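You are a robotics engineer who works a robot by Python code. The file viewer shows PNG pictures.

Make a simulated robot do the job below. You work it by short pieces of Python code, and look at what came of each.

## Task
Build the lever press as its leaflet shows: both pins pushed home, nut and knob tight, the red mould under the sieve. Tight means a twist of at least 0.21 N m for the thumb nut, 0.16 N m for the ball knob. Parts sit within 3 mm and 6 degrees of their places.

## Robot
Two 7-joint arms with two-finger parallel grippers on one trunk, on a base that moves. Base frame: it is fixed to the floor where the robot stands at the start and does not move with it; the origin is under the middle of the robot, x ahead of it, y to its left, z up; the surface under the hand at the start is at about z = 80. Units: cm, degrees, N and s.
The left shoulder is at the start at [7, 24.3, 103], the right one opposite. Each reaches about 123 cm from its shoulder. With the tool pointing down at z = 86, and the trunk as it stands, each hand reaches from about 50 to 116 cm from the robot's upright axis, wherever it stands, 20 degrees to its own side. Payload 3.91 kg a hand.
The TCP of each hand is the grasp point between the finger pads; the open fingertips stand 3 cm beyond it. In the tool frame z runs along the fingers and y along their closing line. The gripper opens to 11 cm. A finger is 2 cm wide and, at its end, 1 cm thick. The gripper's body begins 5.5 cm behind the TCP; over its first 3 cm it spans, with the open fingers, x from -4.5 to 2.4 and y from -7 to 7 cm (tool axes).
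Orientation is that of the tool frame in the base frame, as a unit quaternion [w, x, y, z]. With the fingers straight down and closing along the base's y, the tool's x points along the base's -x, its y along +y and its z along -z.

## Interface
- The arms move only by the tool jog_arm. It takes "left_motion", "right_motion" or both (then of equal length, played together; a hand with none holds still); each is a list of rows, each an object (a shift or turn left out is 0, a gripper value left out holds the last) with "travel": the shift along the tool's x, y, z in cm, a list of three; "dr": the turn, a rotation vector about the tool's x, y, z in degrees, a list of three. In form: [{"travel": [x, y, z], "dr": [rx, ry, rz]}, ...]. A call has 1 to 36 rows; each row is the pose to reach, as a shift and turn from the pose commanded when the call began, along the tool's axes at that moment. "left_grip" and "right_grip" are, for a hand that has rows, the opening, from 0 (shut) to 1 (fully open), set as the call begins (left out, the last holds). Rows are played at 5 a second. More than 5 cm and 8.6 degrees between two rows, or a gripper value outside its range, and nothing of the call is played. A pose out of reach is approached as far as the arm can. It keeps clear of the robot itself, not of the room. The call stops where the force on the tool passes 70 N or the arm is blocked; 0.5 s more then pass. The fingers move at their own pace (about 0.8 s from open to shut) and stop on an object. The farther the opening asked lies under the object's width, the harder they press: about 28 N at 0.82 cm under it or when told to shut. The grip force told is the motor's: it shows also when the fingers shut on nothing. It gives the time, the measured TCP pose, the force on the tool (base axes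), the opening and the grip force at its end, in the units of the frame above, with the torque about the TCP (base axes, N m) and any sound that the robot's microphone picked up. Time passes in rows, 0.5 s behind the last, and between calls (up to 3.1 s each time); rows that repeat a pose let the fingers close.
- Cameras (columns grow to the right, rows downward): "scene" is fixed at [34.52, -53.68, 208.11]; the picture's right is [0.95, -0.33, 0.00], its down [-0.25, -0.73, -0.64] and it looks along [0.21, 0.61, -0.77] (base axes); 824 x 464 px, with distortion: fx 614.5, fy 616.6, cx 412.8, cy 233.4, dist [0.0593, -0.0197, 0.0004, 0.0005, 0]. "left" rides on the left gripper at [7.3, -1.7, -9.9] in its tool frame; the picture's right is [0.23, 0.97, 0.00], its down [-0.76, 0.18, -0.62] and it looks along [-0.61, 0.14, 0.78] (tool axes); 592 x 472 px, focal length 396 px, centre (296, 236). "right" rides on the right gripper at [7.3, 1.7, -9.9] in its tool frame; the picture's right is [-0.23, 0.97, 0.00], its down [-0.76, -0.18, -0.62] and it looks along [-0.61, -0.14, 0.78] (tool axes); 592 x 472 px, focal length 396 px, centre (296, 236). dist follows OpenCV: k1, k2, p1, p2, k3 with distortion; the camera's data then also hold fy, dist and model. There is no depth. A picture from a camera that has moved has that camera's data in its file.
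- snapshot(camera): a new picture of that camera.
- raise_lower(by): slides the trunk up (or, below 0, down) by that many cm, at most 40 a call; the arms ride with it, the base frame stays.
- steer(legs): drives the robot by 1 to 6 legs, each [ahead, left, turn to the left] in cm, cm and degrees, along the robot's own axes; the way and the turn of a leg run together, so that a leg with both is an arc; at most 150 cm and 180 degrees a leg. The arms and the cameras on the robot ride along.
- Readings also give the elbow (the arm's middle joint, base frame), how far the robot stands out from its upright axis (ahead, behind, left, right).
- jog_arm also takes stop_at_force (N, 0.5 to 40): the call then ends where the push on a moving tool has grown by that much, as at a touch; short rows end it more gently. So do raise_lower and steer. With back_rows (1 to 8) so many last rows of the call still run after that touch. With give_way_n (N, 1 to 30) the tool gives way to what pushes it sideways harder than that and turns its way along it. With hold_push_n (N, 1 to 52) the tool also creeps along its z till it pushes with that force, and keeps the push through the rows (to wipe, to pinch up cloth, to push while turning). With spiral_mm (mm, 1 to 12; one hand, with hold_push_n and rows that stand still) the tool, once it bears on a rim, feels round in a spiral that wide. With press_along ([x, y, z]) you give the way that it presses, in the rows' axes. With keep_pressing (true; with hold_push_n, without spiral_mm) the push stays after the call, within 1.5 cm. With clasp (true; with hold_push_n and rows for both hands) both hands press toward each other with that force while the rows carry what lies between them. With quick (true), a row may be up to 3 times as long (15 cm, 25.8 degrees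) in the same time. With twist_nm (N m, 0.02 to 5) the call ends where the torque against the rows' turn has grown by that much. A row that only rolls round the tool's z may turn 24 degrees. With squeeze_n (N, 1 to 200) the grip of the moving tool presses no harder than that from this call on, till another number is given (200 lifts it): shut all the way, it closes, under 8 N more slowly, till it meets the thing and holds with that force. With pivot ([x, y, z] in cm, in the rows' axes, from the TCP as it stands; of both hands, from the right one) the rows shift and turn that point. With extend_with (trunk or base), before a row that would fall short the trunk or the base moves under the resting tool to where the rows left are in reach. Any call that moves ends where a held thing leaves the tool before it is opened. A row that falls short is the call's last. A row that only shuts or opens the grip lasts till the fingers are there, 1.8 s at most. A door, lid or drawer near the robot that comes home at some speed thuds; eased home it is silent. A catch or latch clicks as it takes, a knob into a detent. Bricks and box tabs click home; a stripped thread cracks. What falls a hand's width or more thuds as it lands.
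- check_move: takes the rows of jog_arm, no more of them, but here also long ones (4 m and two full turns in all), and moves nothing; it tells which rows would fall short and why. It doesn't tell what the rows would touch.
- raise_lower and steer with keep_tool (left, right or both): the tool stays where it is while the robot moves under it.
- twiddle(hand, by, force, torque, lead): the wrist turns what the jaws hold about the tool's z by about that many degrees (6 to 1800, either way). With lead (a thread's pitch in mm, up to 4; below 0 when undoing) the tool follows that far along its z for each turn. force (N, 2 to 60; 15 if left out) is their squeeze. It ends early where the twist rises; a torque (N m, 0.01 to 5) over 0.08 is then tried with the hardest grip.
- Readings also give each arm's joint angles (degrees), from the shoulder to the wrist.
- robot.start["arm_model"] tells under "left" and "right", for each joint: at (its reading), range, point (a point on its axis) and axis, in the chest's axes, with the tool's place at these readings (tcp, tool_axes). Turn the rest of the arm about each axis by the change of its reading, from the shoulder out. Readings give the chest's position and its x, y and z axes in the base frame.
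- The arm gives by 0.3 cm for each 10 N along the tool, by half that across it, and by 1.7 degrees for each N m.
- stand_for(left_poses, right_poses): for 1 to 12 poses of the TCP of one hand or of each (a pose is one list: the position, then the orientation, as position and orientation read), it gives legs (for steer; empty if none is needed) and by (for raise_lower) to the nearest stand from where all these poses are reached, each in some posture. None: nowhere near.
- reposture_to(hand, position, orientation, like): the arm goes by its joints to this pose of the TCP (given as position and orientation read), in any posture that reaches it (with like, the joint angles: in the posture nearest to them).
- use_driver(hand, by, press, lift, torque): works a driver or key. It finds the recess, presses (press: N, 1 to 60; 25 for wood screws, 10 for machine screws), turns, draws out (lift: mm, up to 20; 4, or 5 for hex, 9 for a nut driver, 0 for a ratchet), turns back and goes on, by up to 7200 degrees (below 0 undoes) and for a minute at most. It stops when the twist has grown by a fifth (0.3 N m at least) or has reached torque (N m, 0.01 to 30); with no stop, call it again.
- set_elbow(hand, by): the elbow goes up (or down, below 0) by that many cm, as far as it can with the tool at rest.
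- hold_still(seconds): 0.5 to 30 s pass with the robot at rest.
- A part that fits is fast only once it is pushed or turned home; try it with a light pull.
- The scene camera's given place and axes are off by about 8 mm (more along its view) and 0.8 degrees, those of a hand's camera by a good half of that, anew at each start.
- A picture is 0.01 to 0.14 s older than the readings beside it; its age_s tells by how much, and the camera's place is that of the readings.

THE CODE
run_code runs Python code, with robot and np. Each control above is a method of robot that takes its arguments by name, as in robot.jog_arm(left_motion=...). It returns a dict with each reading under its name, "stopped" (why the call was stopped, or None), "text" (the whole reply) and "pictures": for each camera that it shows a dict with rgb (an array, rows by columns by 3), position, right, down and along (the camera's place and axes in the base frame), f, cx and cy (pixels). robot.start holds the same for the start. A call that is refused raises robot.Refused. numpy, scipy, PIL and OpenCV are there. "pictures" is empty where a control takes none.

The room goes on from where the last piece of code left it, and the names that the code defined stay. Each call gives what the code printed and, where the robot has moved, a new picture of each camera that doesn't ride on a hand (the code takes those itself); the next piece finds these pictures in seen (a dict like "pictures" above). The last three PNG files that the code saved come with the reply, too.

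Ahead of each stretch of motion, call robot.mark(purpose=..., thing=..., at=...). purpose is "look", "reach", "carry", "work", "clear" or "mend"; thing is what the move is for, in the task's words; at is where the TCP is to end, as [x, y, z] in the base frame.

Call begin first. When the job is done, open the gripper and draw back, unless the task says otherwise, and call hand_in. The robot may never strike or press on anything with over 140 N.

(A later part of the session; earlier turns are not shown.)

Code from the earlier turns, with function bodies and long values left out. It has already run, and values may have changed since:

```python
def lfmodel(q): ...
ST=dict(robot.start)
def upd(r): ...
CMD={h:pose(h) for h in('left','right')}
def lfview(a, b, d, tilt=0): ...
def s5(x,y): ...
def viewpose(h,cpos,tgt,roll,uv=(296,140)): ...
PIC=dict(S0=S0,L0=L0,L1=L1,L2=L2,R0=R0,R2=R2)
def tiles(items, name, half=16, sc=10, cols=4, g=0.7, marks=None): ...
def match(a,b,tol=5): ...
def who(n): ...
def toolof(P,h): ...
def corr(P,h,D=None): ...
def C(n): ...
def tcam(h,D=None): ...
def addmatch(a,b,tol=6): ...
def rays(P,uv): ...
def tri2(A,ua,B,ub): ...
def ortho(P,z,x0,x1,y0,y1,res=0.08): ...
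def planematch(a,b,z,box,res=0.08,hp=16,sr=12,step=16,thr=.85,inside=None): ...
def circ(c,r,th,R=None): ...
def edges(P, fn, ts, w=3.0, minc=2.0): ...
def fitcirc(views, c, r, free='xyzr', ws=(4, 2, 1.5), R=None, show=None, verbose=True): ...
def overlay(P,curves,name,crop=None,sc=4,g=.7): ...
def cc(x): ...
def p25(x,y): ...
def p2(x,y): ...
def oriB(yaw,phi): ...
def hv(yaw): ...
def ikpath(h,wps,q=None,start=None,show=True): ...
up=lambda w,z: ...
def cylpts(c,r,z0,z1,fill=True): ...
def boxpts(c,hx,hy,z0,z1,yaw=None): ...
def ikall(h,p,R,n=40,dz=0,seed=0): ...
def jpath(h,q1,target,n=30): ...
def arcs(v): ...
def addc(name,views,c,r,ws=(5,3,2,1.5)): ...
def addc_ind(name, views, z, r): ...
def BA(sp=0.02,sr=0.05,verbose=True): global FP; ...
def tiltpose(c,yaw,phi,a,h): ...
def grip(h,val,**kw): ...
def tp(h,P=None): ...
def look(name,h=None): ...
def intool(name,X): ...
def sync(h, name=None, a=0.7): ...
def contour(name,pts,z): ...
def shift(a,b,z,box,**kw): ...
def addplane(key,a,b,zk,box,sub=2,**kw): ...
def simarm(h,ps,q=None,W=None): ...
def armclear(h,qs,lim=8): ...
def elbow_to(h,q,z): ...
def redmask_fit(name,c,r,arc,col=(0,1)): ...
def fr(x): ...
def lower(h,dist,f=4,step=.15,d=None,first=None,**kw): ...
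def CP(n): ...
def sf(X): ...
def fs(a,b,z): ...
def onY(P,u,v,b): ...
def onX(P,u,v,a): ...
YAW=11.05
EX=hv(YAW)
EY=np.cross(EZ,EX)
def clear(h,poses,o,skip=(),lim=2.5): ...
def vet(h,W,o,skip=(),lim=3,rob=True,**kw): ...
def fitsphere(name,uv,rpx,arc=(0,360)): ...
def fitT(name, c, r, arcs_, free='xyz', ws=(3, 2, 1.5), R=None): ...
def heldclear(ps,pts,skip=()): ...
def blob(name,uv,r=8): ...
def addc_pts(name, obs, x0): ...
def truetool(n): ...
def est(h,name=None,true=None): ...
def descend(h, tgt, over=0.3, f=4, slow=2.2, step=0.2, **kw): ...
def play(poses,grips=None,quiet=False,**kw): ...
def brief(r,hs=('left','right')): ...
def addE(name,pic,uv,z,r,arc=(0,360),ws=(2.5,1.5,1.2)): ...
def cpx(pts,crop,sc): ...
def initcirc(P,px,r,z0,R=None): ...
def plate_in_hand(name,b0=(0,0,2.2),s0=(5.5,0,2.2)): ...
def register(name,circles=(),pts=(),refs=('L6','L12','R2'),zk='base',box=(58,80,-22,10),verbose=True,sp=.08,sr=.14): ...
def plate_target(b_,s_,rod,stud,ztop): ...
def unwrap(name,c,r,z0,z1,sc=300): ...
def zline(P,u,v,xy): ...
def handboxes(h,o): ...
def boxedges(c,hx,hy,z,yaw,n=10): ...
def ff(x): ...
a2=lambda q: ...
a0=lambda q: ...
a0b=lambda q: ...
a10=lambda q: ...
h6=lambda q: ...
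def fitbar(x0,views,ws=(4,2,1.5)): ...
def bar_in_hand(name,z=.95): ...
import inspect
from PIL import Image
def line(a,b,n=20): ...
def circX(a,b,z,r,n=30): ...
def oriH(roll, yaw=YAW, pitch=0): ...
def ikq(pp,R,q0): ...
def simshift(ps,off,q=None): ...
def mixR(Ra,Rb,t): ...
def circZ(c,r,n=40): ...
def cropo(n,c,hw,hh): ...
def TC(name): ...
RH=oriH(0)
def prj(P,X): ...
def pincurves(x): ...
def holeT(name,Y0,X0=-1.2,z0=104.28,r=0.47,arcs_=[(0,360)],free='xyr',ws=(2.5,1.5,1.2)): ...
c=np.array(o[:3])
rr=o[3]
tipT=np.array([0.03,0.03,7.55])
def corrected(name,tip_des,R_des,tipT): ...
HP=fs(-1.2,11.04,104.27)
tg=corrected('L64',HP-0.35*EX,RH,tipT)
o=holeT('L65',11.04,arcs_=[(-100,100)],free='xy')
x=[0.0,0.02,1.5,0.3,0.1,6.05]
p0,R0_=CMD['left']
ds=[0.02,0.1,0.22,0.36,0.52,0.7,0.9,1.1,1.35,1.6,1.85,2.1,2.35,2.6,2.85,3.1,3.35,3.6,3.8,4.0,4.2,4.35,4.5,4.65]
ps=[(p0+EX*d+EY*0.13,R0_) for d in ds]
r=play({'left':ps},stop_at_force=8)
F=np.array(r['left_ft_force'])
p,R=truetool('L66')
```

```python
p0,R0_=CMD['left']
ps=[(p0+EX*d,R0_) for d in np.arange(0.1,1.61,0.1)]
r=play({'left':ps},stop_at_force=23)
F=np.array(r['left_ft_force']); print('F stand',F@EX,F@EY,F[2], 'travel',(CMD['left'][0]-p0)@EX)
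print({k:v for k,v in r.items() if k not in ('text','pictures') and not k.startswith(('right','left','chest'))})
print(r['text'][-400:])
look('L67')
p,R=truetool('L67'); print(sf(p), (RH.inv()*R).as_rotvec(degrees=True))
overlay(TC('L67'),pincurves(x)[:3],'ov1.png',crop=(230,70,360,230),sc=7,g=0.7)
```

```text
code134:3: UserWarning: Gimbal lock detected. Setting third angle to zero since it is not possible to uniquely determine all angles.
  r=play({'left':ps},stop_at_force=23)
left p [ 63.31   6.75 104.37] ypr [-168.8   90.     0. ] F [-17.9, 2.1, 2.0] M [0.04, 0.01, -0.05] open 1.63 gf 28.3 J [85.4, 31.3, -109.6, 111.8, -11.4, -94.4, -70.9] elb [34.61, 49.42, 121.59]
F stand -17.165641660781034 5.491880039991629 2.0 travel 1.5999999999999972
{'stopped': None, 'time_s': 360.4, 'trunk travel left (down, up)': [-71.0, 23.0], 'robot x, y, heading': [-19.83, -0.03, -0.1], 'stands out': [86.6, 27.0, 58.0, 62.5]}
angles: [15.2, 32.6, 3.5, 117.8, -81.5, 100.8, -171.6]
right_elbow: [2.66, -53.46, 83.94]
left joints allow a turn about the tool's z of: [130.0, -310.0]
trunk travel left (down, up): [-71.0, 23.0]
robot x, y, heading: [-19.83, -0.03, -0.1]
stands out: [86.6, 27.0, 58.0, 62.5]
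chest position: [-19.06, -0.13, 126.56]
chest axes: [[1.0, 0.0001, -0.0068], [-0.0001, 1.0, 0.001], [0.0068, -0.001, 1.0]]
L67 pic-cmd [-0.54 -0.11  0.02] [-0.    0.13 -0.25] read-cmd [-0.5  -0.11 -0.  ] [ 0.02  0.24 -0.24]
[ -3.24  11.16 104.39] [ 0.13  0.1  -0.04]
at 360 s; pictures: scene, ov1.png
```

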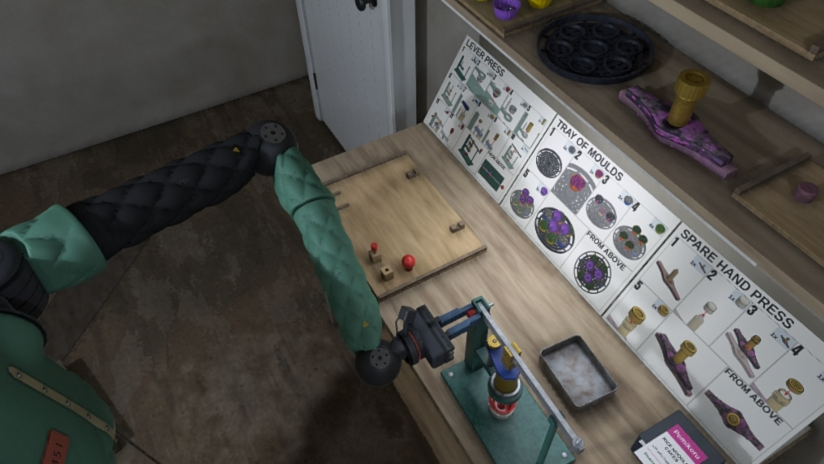

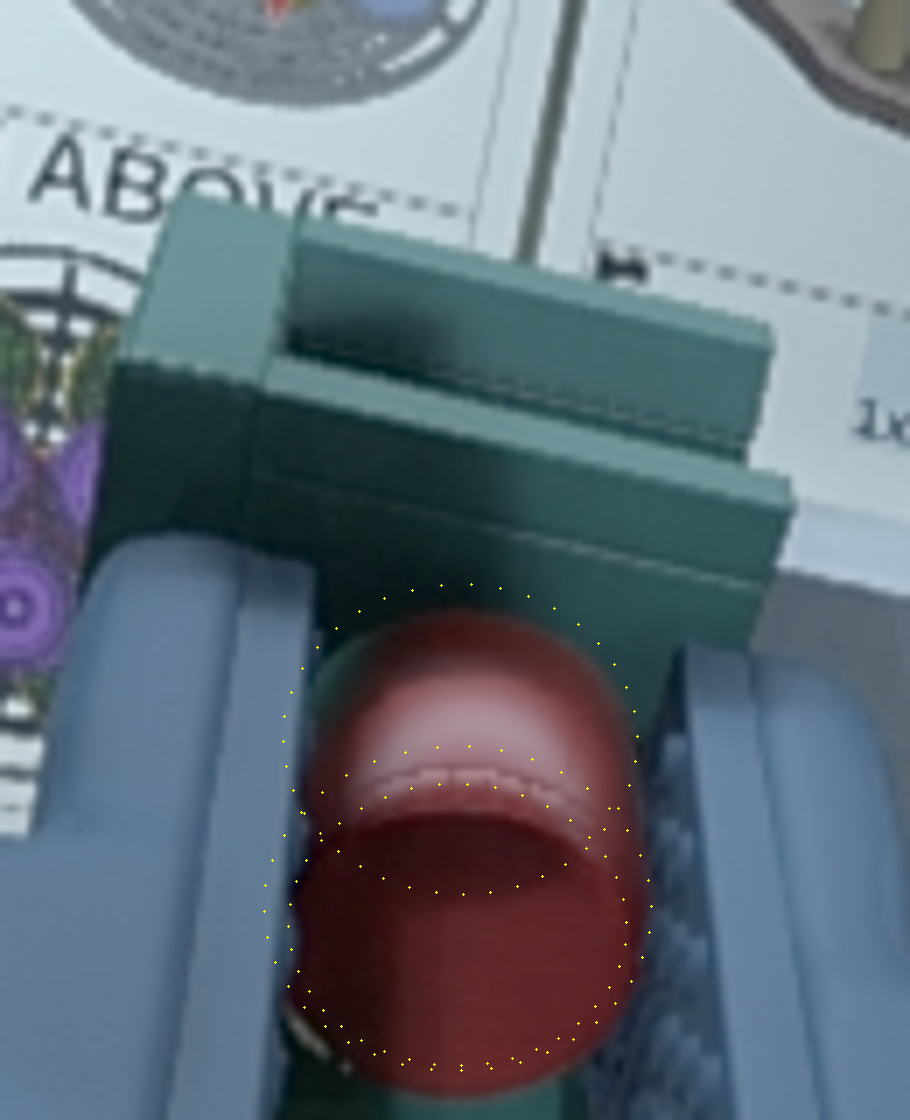

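```python
look('R38')
s=robot.snapshot(camera='scene'); PIC['S67']=s['pictures']['scene']
def cropimg(rgb,box,sc,g=0.7):
    im=Image.fromarray(rgb).crop(box); im=im.resize((im.width*sc,im.height*sc),Image.BICUBIC)
    return (np.clip(np.array(im)/255.,0,1)**g*255).astype('uint8')
Image.fromarray(np.concatenate([cropimg(PIC['S64']['rgb'],(420,285,600,464),5),cropimg(PIC['S67']['rgb'],(420,285,600,464),5)],1)).save('cmp_s.png')
Image.fromarray(np.concatenate([cropimg(PIC['R37']['rgb'],(40,120,420,340),3),cropimg(PIC['R38']['rgb'],(40,120,420,340),3)],0)).save('cmp_r.png')
Image.fromarray(np.concatenate([cropimg(PIC['L66']['rgb'],(0,0,592,400),2),cropimg(PIC['L67']['rgb'],(0,0,592,400),2)],0)).save('cmp_l.png')
```

```text
R38 pic-cmd [-0.08 -0.14 -0.02] [ 0.17  0.14 -0.04] read-cmd [-0.15 -0.11  0.04] [ 0.18 -0.08 -0.01]
at 360 s; pictures: cmp_s.png, cmp_r.png, cmp_l.png
```

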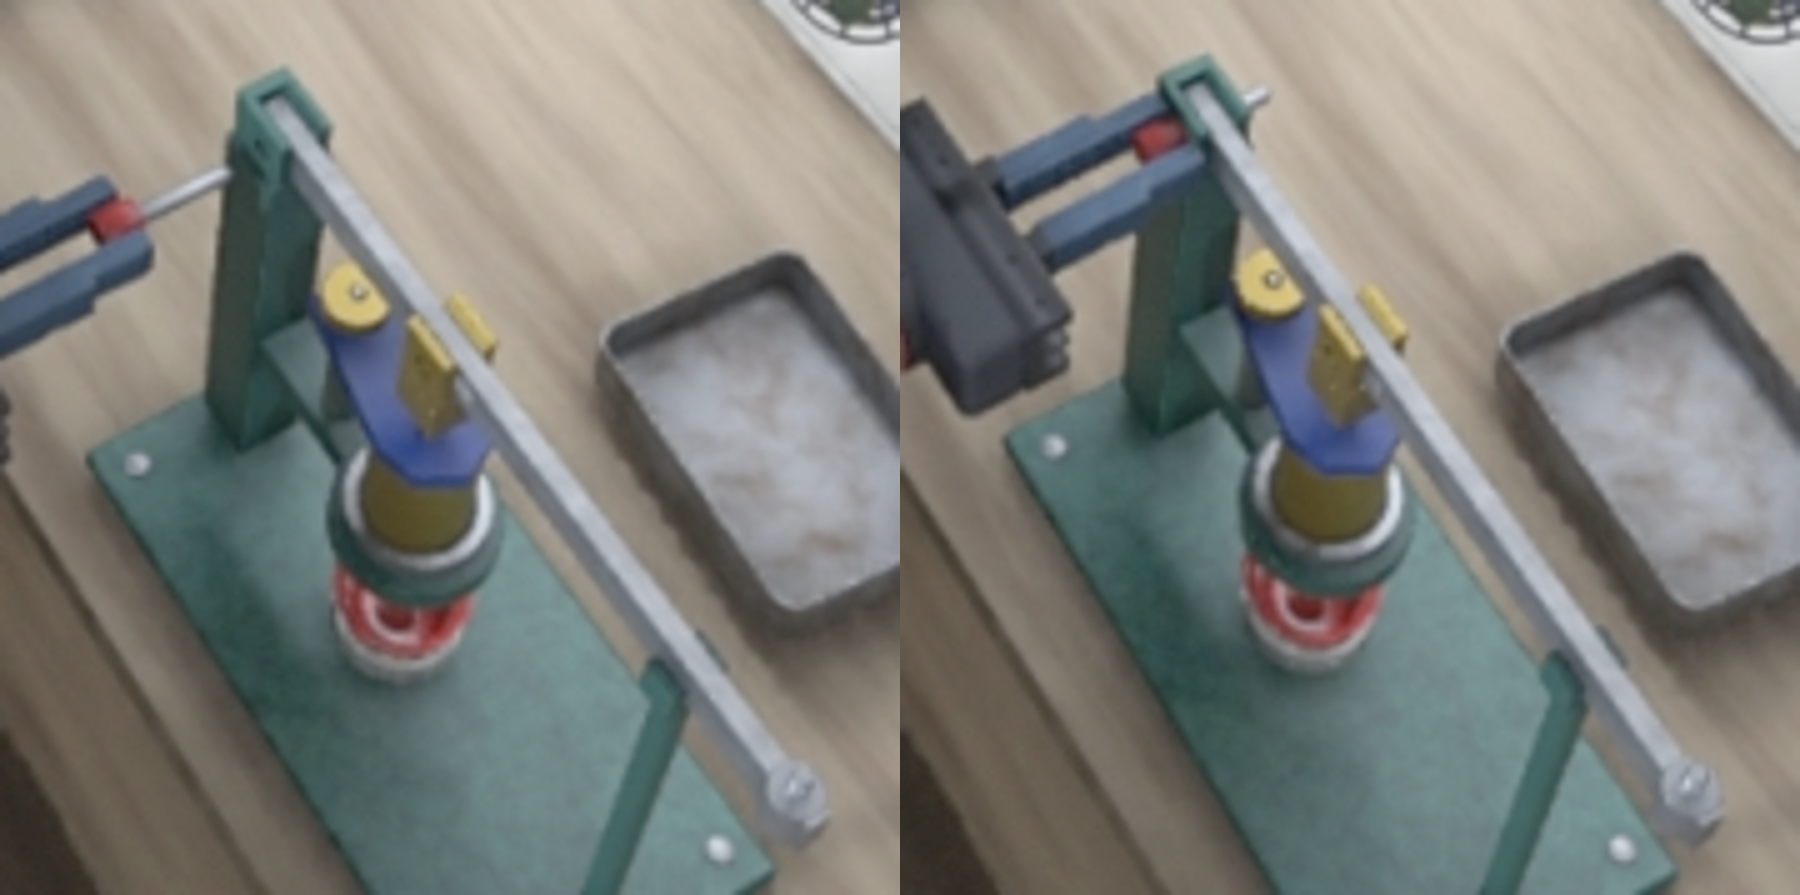

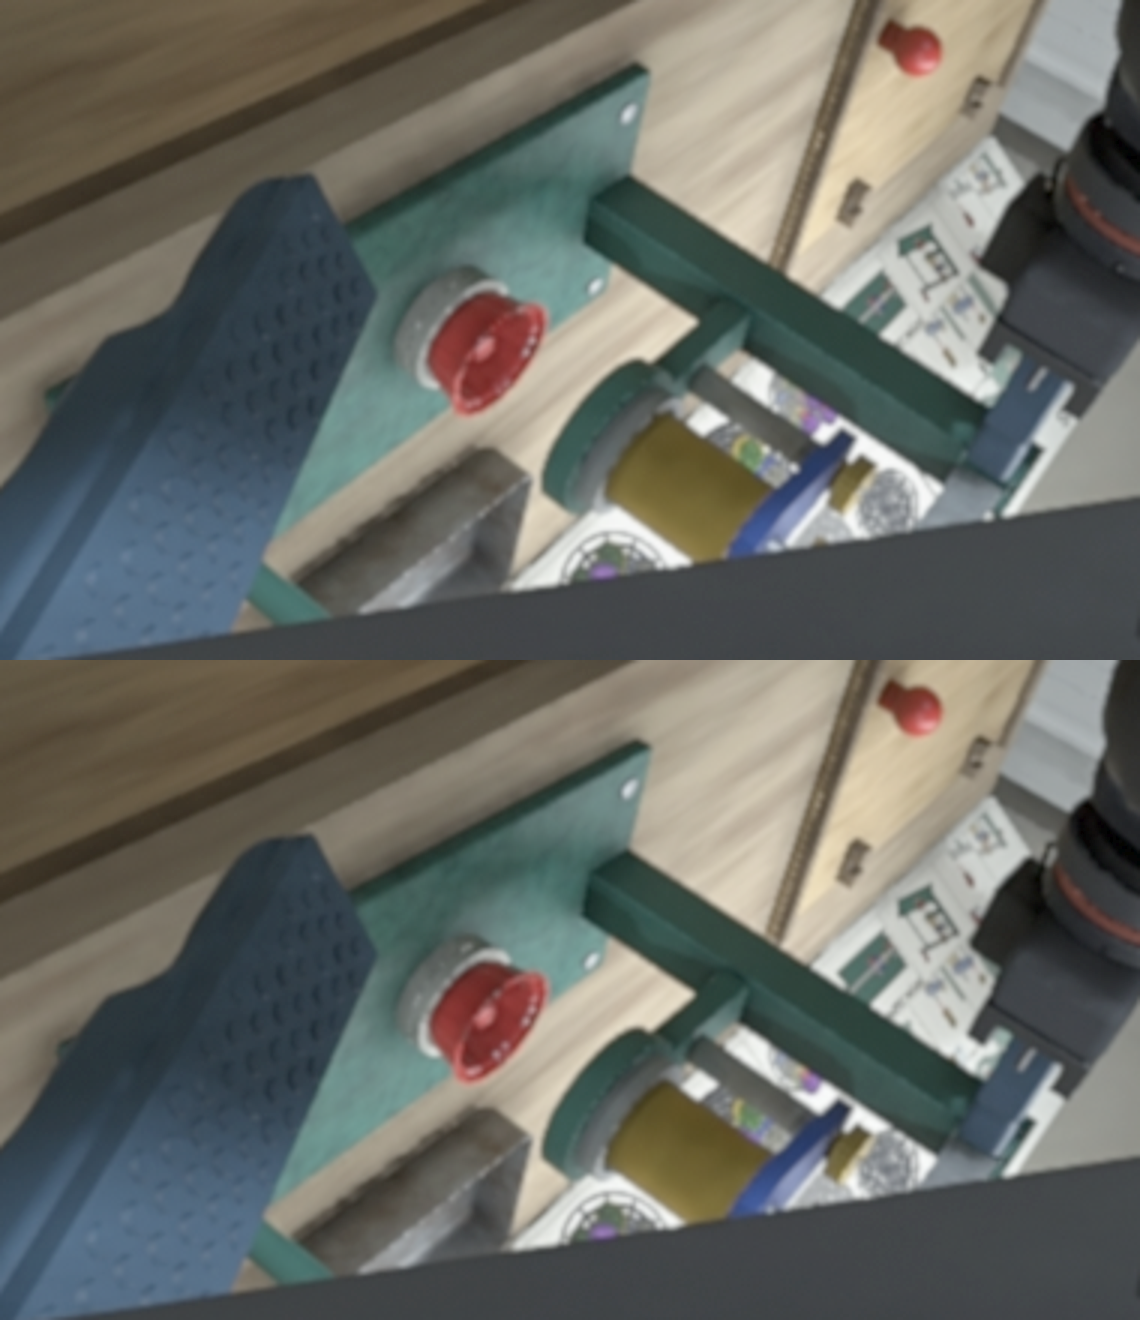

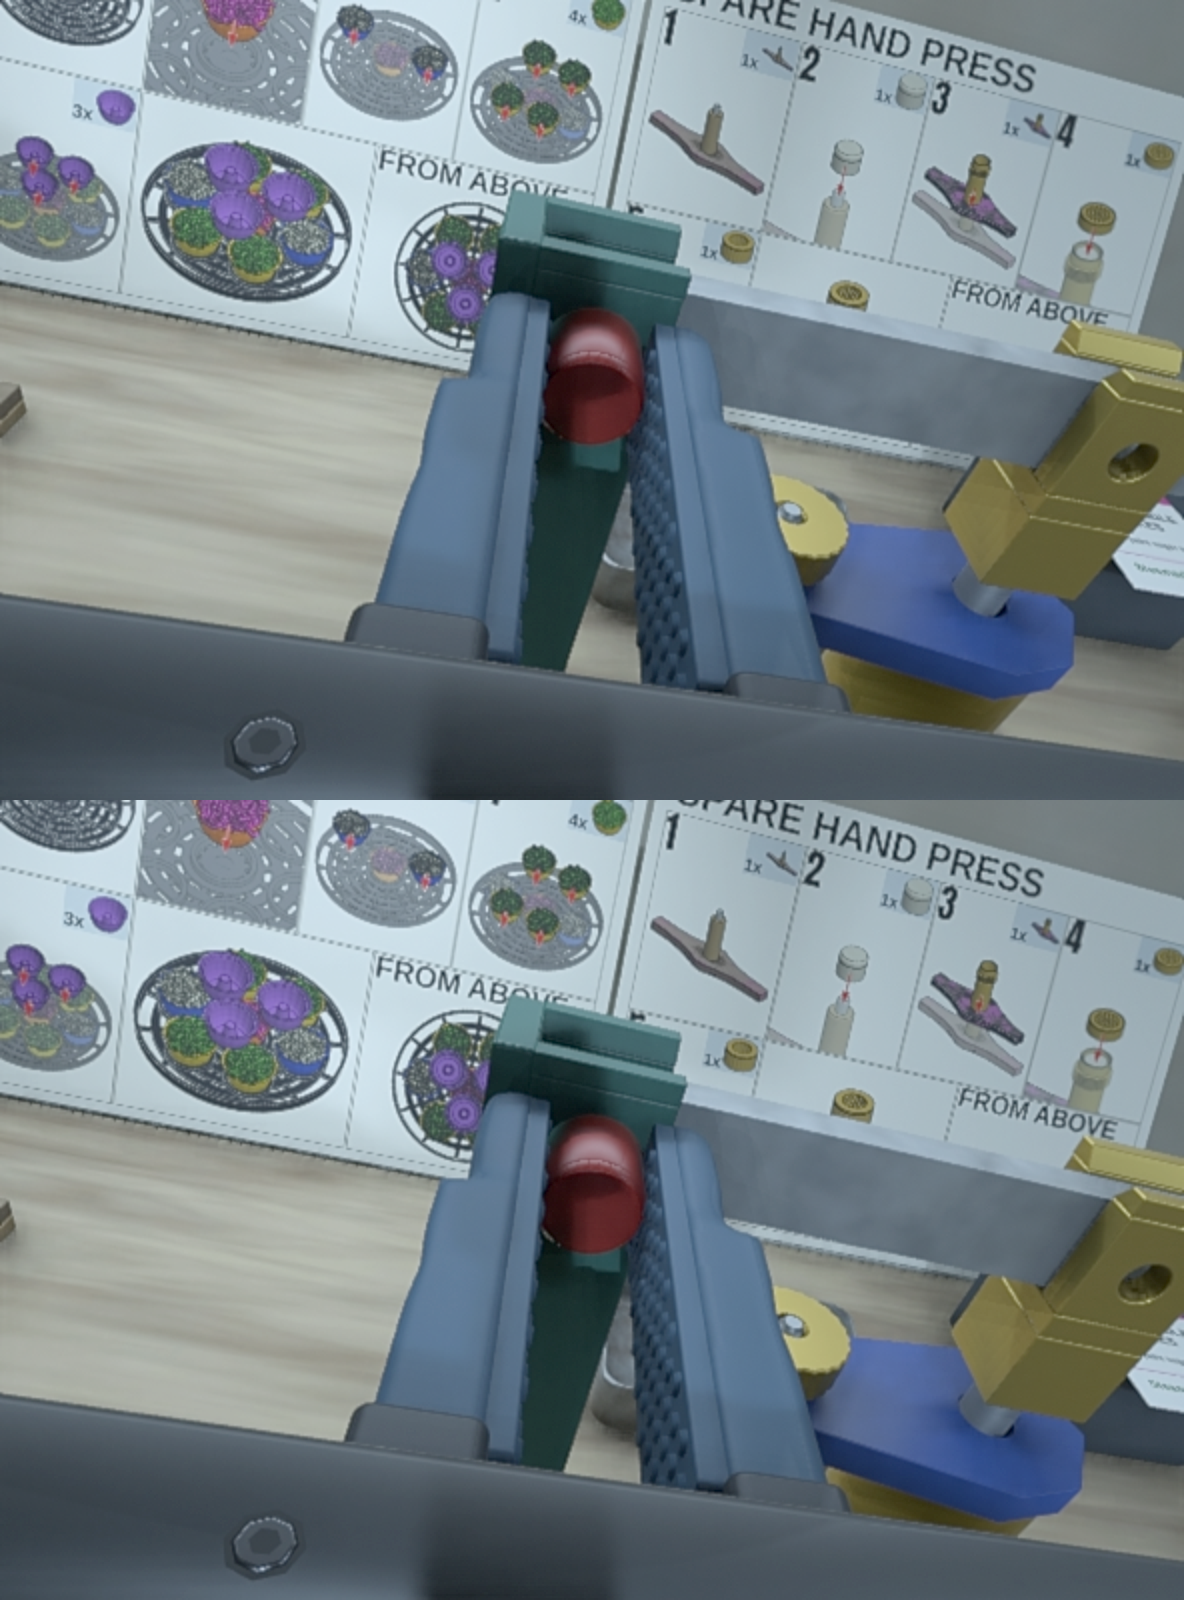

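```python
print(r['text'])
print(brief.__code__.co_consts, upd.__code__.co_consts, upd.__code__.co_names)
print([k for k in ST])
Image.fromarray(np.concatenate([cropimg(PIC['S64']['rgb'],(430,285,510,345),12),cropimg(PIC['S67']['rgb'],(430,285,510,345),12)],0)).save('cmp_s.png')
```

```text
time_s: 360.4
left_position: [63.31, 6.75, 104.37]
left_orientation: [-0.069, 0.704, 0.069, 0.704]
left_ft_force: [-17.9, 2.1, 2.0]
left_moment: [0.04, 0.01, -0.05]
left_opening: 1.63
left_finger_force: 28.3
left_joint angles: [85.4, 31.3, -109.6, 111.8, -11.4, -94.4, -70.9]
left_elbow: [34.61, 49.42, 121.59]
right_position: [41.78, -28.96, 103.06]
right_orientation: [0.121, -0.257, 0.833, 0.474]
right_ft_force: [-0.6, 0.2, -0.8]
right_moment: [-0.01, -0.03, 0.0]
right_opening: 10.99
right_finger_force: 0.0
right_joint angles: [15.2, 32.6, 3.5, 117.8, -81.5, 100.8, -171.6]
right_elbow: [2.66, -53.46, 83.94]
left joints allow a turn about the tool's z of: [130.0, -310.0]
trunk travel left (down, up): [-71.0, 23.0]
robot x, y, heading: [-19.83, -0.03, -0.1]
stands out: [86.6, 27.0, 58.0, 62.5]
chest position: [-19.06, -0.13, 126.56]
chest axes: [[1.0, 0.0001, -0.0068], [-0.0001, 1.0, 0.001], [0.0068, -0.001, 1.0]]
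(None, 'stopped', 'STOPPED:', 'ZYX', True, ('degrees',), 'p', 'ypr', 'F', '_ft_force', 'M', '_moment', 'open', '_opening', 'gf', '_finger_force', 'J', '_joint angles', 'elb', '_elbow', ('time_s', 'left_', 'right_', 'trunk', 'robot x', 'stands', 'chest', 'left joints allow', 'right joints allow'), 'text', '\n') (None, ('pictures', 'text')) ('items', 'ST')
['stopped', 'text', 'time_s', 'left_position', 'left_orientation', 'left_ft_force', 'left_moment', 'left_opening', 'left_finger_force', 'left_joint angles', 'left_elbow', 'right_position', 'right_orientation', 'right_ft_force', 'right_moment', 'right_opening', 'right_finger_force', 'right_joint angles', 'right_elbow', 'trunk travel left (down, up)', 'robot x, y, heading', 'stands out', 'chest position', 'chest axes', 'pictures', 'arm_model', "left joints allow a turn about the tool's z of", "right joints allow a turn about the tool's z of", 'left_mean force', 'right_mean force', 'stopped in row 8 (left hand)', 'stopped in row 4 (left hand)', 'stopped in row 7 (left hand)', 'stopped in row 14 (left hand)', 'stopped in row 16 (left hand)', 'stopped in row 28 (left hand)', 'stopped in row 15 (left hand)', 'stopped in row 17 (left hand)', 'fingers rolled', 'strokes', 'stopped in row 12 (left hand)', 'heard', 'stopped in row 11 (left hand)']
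at 360 s; pictures: cmp_s.png
```

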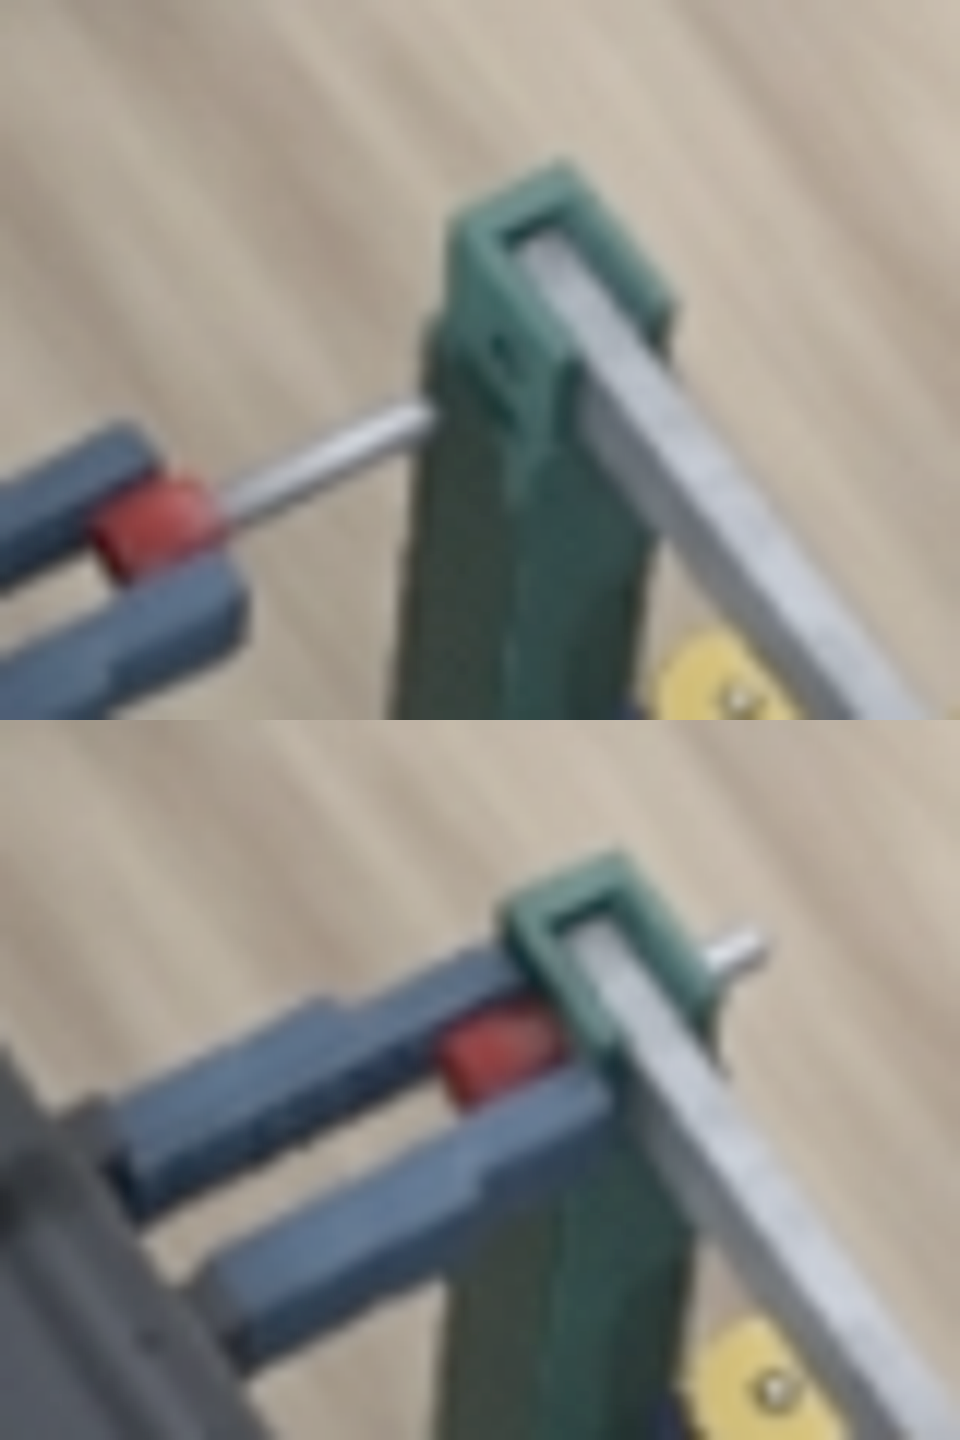

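```python
import glob,os
print(sorted(glob.glob('*.png'),key=os.path.getmtime)[:60])
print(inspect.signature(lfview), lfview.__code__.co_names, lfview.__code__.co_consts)
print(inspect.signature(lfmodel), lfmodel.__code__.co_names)
print([ (n, np.round(PIC[n]['position']).astype(int).tolist(), np.round(PIC[n]['along'],1).tolist()) for n in list(PIC)[:16]])
```

```text
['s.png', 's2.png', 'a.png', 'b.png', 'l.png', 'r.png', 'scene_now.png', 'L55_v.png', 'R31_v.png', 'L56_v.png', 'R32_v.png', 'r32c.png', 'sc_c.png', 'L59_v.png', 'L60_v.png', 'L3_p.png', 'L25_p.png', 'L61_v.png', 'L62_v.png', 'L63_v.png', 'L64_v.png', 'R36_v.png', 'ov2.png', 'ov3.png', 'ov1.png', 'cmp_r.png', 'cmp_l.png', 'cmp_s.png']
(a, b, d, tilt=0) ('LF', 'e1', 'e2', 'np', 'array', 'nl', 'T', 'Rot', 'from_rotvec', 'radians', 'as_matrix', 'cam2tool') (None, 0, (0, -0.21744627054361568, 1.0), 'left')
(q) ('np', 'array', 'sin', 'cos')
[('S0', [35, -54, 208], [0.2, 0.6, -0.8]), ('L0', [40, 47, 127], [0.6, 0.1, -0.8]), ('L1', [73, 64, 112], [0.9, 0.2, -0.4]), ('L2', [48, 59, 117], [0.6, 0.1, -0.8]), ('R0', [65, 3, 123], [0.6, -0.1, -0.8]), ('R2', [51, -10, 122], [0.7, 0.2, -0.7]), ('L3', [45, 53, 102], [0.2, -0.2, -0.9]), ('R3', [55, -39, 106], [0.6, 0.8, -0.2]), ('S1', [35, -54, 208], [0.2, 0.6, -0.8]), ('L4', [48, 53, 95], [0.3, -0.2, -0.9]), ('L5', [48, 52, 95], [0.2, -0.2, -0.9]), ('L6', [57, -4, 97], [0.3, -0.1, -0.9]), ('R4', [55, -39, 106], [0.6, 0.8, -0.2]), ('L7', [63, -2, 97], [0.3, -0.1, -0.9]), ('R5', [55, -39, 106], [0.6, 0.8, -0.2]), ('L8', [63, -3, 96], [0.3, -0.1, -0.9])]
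at 360 s; pictures: none, as the robot has not moved
```

```python
Image.fromarray(cropimg(PIC['L1']['rgb'],(0,0,592,400),3,0.9)).save('lf.png')
```

```text
at 360 s; pictures: lf.png
```

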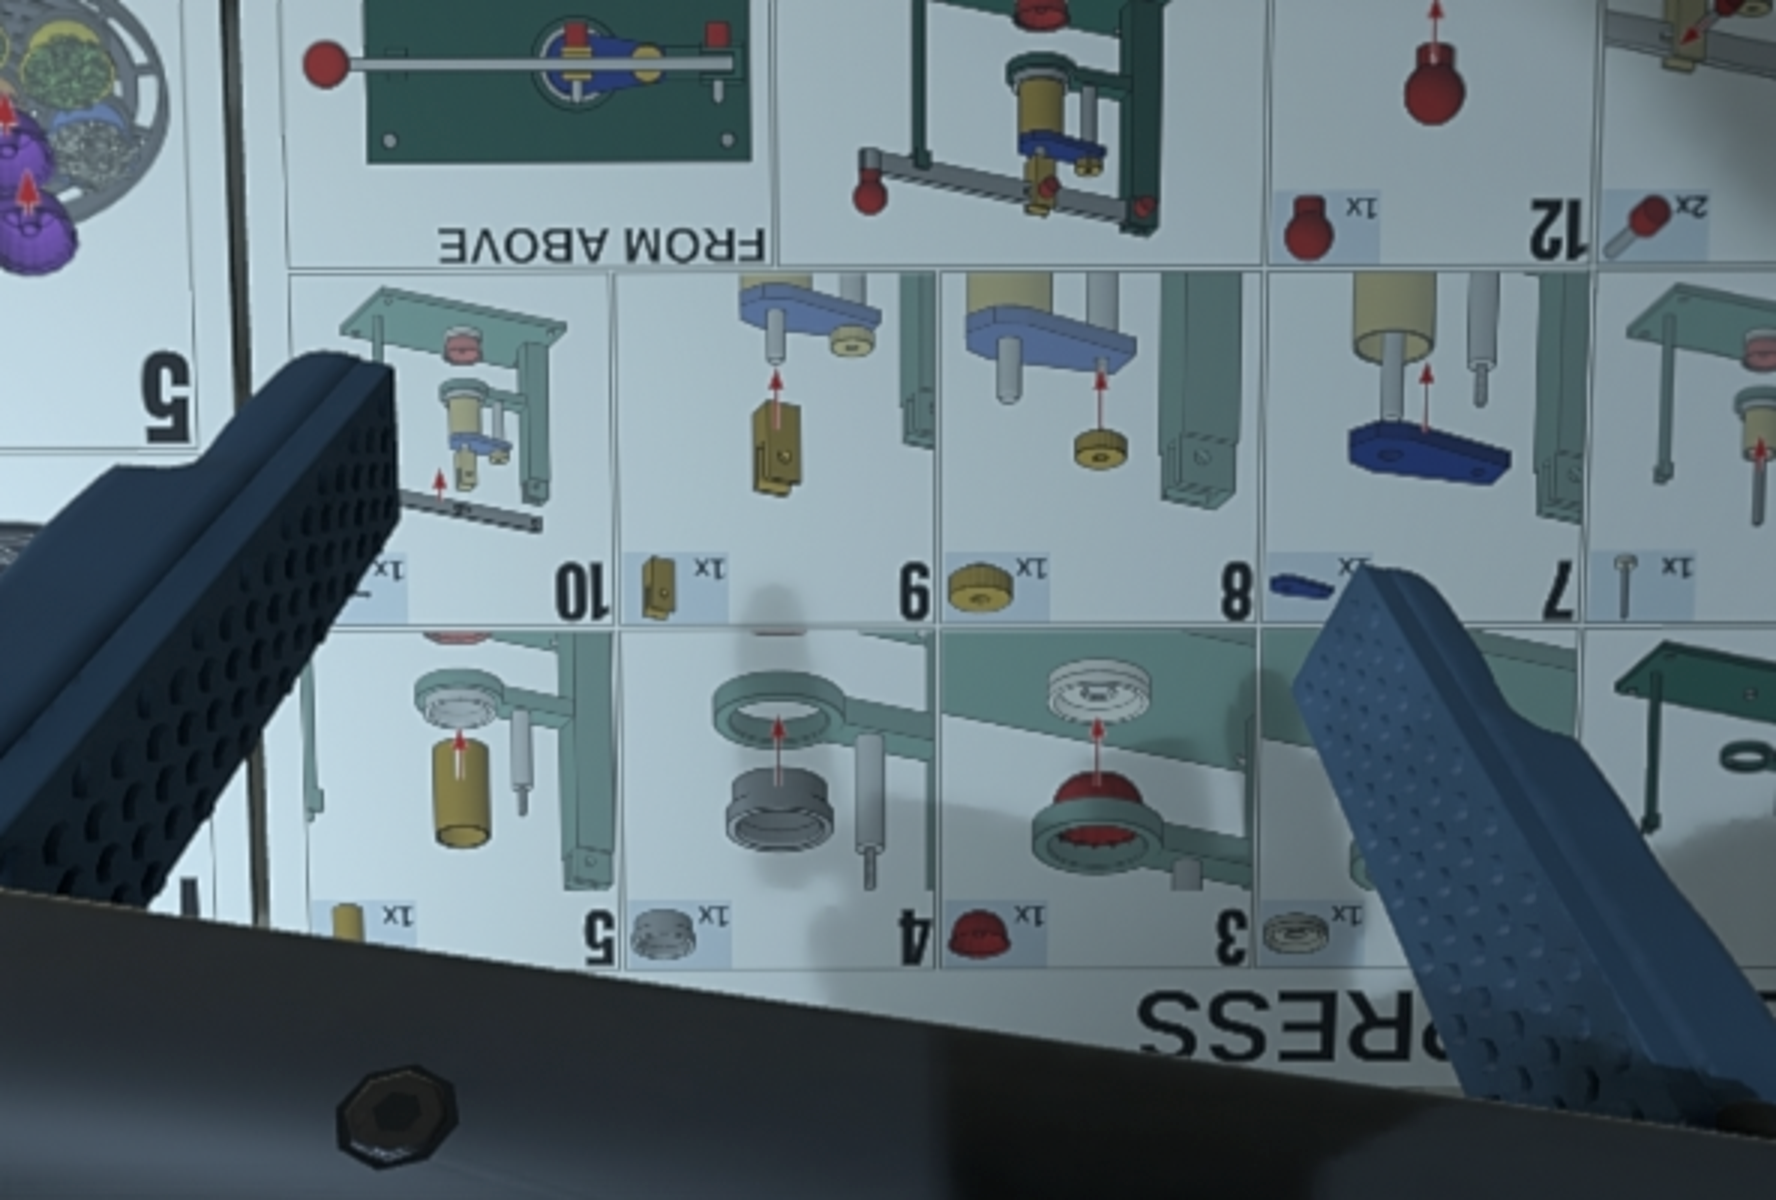

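```python
import warnings; warnings.filterwarnings('ignore')
p0,R0_=CMD['left']
robot.mark(purpose='work',thing='first red-headed pin (ease off, then light pull)',at=[float(x) for x in p0-0.9*EX])
ps=[(p0-EX*d+EY*0.06*min(1,d/0.3),R0_) for d in (0.15,0.3,0.45,0.55,0.55,0.55)]
r=play({'left':ps})
F=np.array(r['left_ft_force']); print('F stand',F@EX,F@EY,F[2], r.get('left_mean force'))
look('L68'); look('R39')
p,R=truetool('L68'); print(sf(p), (RH.inv()*R).as_rotvec(degrees=True))
s=robot.snapshot(camera='scene'); PIC['S68']=s['pictures']['scene']
overlay(TC('L68'),pincurves(x)[:3],'ov1.png',crop=(230,70,360,230),sc=7,g=0.7)
Image.fromarray(np.concatenate([cropimg(PIC['S67']['rgb'],(430,285,510,345),12),cropimg(PIC['S68']['rgb'],(430,285,510,345),12)],0)).save('cmp_s.png')
```

```text
left p [ 63.32   6.71 104.37] ypr [-65.84  89.74 102.71] F [-1.0, 0.8, -1.9] M [0.03, 0.04, 0.05] open 1.63 gf 28.2 J [85.4, 31.3, -109.5, 112.1, -11.3, -94.8, -71.0] elb [34.98, 49.21, 121.87]
F stand -0.8281278542866664 0.9768337918779028 -1.9 [-1.37, 1.38, -0.53]
L68 pic-cmd [ 0.02 -0.14 -0.08] [-0.02  0.17 -0.04] read-cmd [ 0.06 -0.11 -0.  ] [-0.22  0.13  0.01]
R39 pic-cmd [-0.11 -0.18 -0.  ] [ 0.18  0.13 -0.05] read-cmd [-0.17 -0.15  0.05] [ 0.18 -0.08 -0.01]
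[ -3.25  11.09 104.29] [ 0.34  0.06 -0.05]
at 362 s; pictures: scene, ov1.png, cmp_s.png
```

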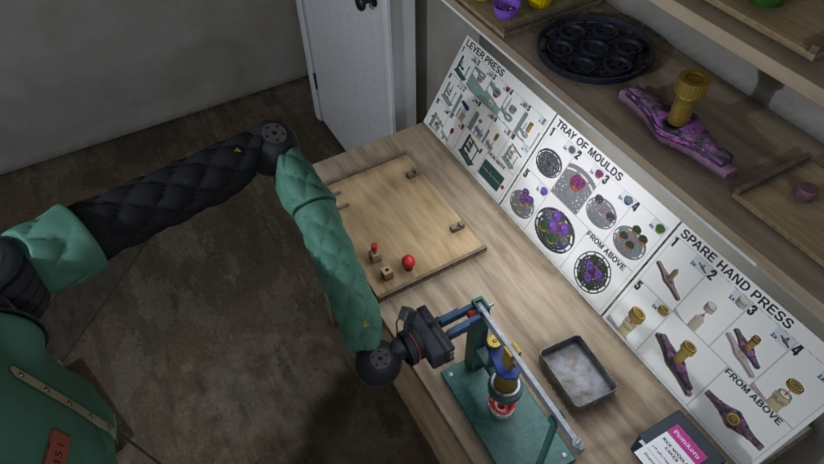

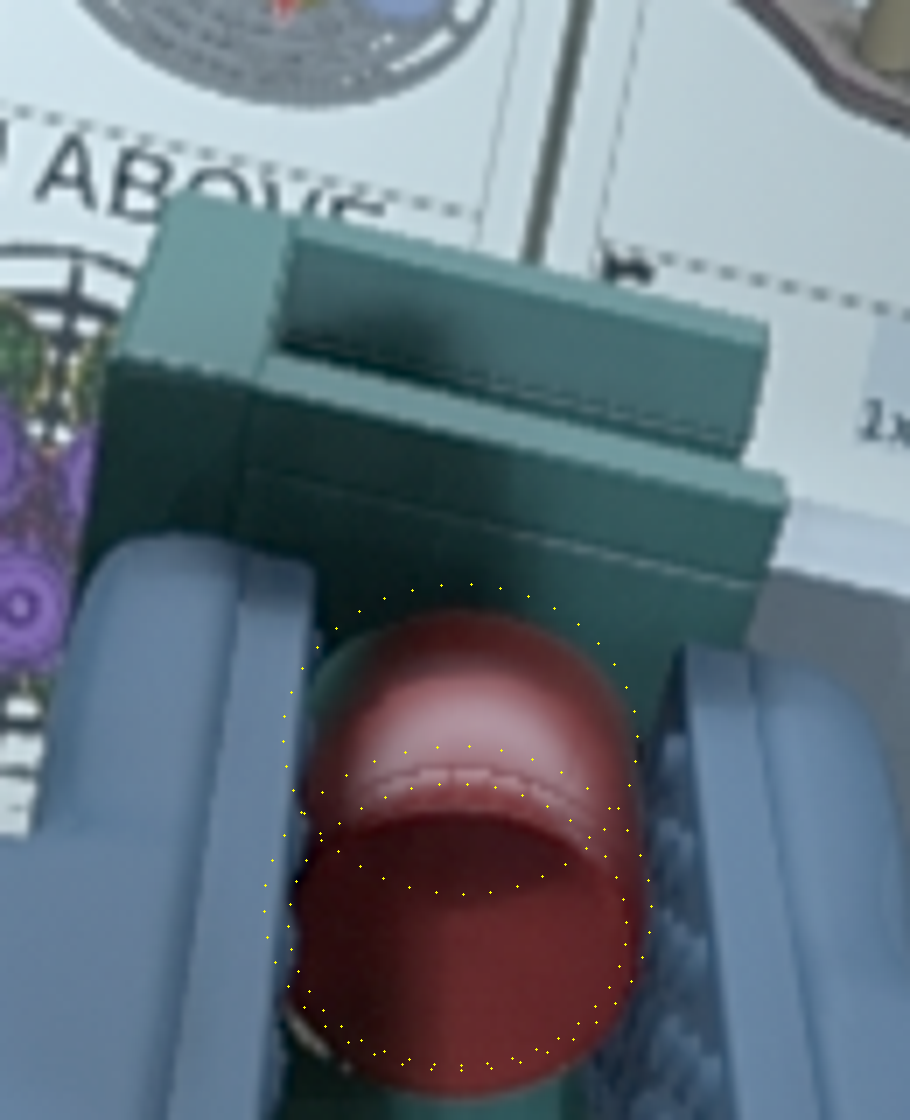

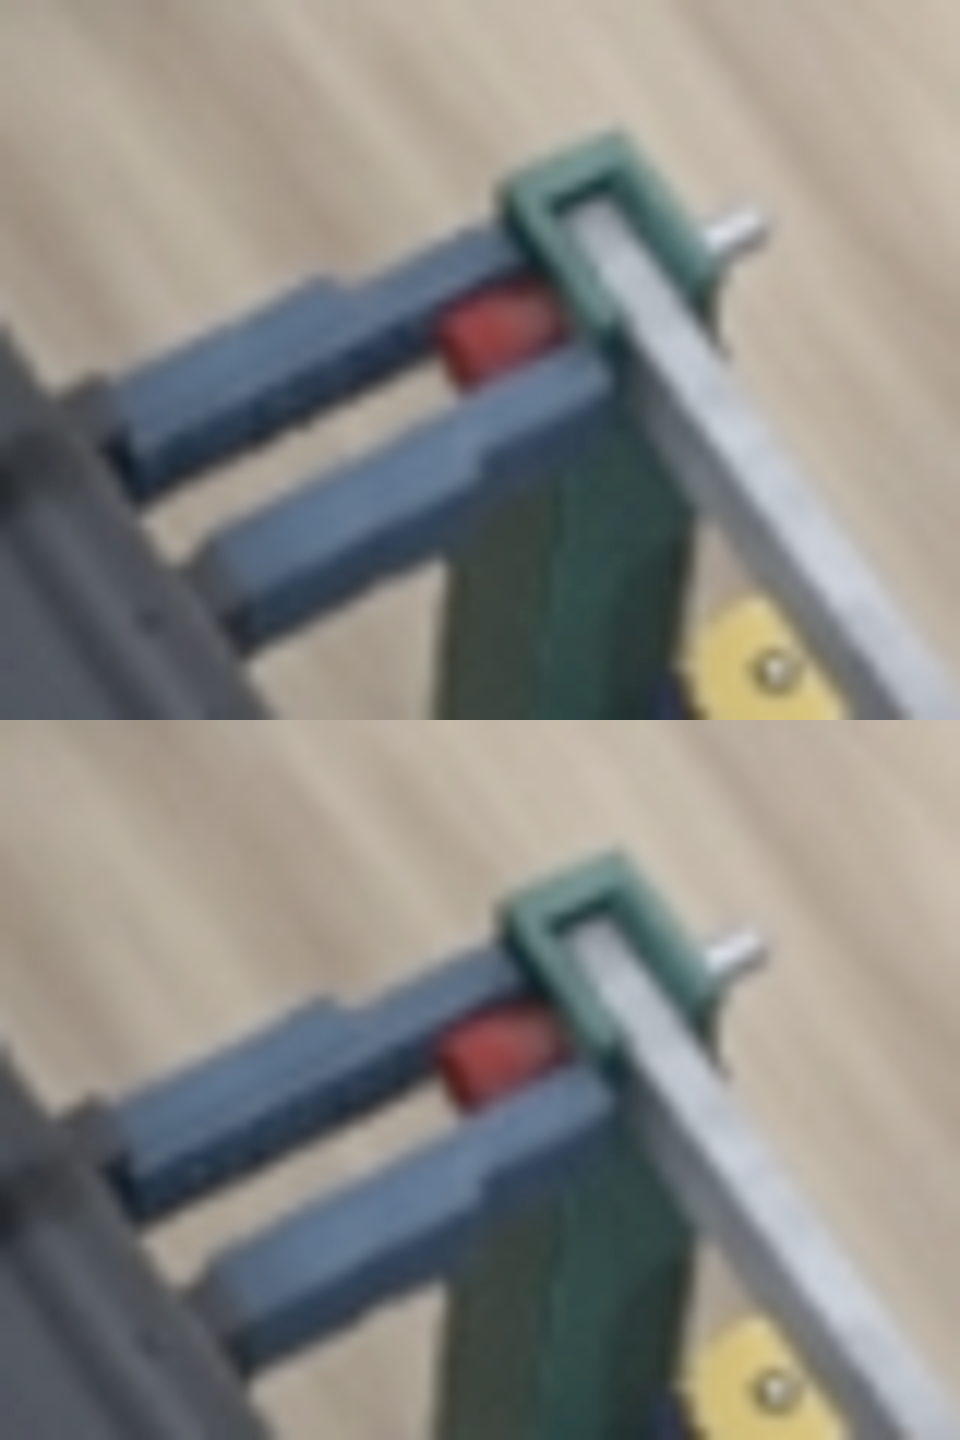

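```python
p0,R0_=CMD['left']
EX2=np.array([np.cos(np.radians(YAW-2.2)),np.sin(np.radians(YAW-2.2)),0])
ps=[(p0-EX2*d,R0_) for d in (0.08,0.16,0.24,0.32,0.4,0.4,0.4)]
r=play({'left':ps},stop_at_force=6)
F=np.array(r['left_ft_force']); print('F stand',F@EX,F@EY,F[2], r.get('left_mean force'), 'travel',(CMD['left'][0]-p0)@EX)
look('L69')
p,R=truetool('L69'); print(sf(p), (RH.inv()*R).as_rotvec(degrees=True))
s=robot.snapshot(camera='scene'); PIC['S69']=s['pictures']['scene']
overlay(TC('L69'),pincurves(x)[:3],'ov1.png',crop=(230,70,360,230),sc=7,g=0.7)
Image.fromarray(np.concatenate([cropimg(PIC['S68']['rgb'],(430,285,510,345),12),cropimg(PIC['S69']['rgb'],(430,285,510,345),12)],0)).save('cmp_s.png')
```

```text
left p [ 62.75   6.58 104.35] ypr [-50.59  89.71 117.97] F [-0.8, 0.0, -0.7] M [-0.06, 0.0, 0.02] open 1.63 gf 28.1 J [85.3, 31.4, -109.5, 112.6, -11.6, -95.3, -71.0] elb [34.73, 49.56, 121.14]
F stand -0.7851682379458481 0.15333244314564373 -0.7 [0.12, 0.54, 0.35] travel -0.3997051665642486
L69 pic-cmd [-0.03 -0.08 -0.25] [ 0.02  0.21 -0.1 ] read-cmd [-0.11 -0.18 -0.02] [-0.21  0.05  0.01]
[ -3.69  11.17 104.13] [ 0.28  0.03 -0.  ]
at 363 s; pictures: scene, ov1.png, cmp_s.png
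```

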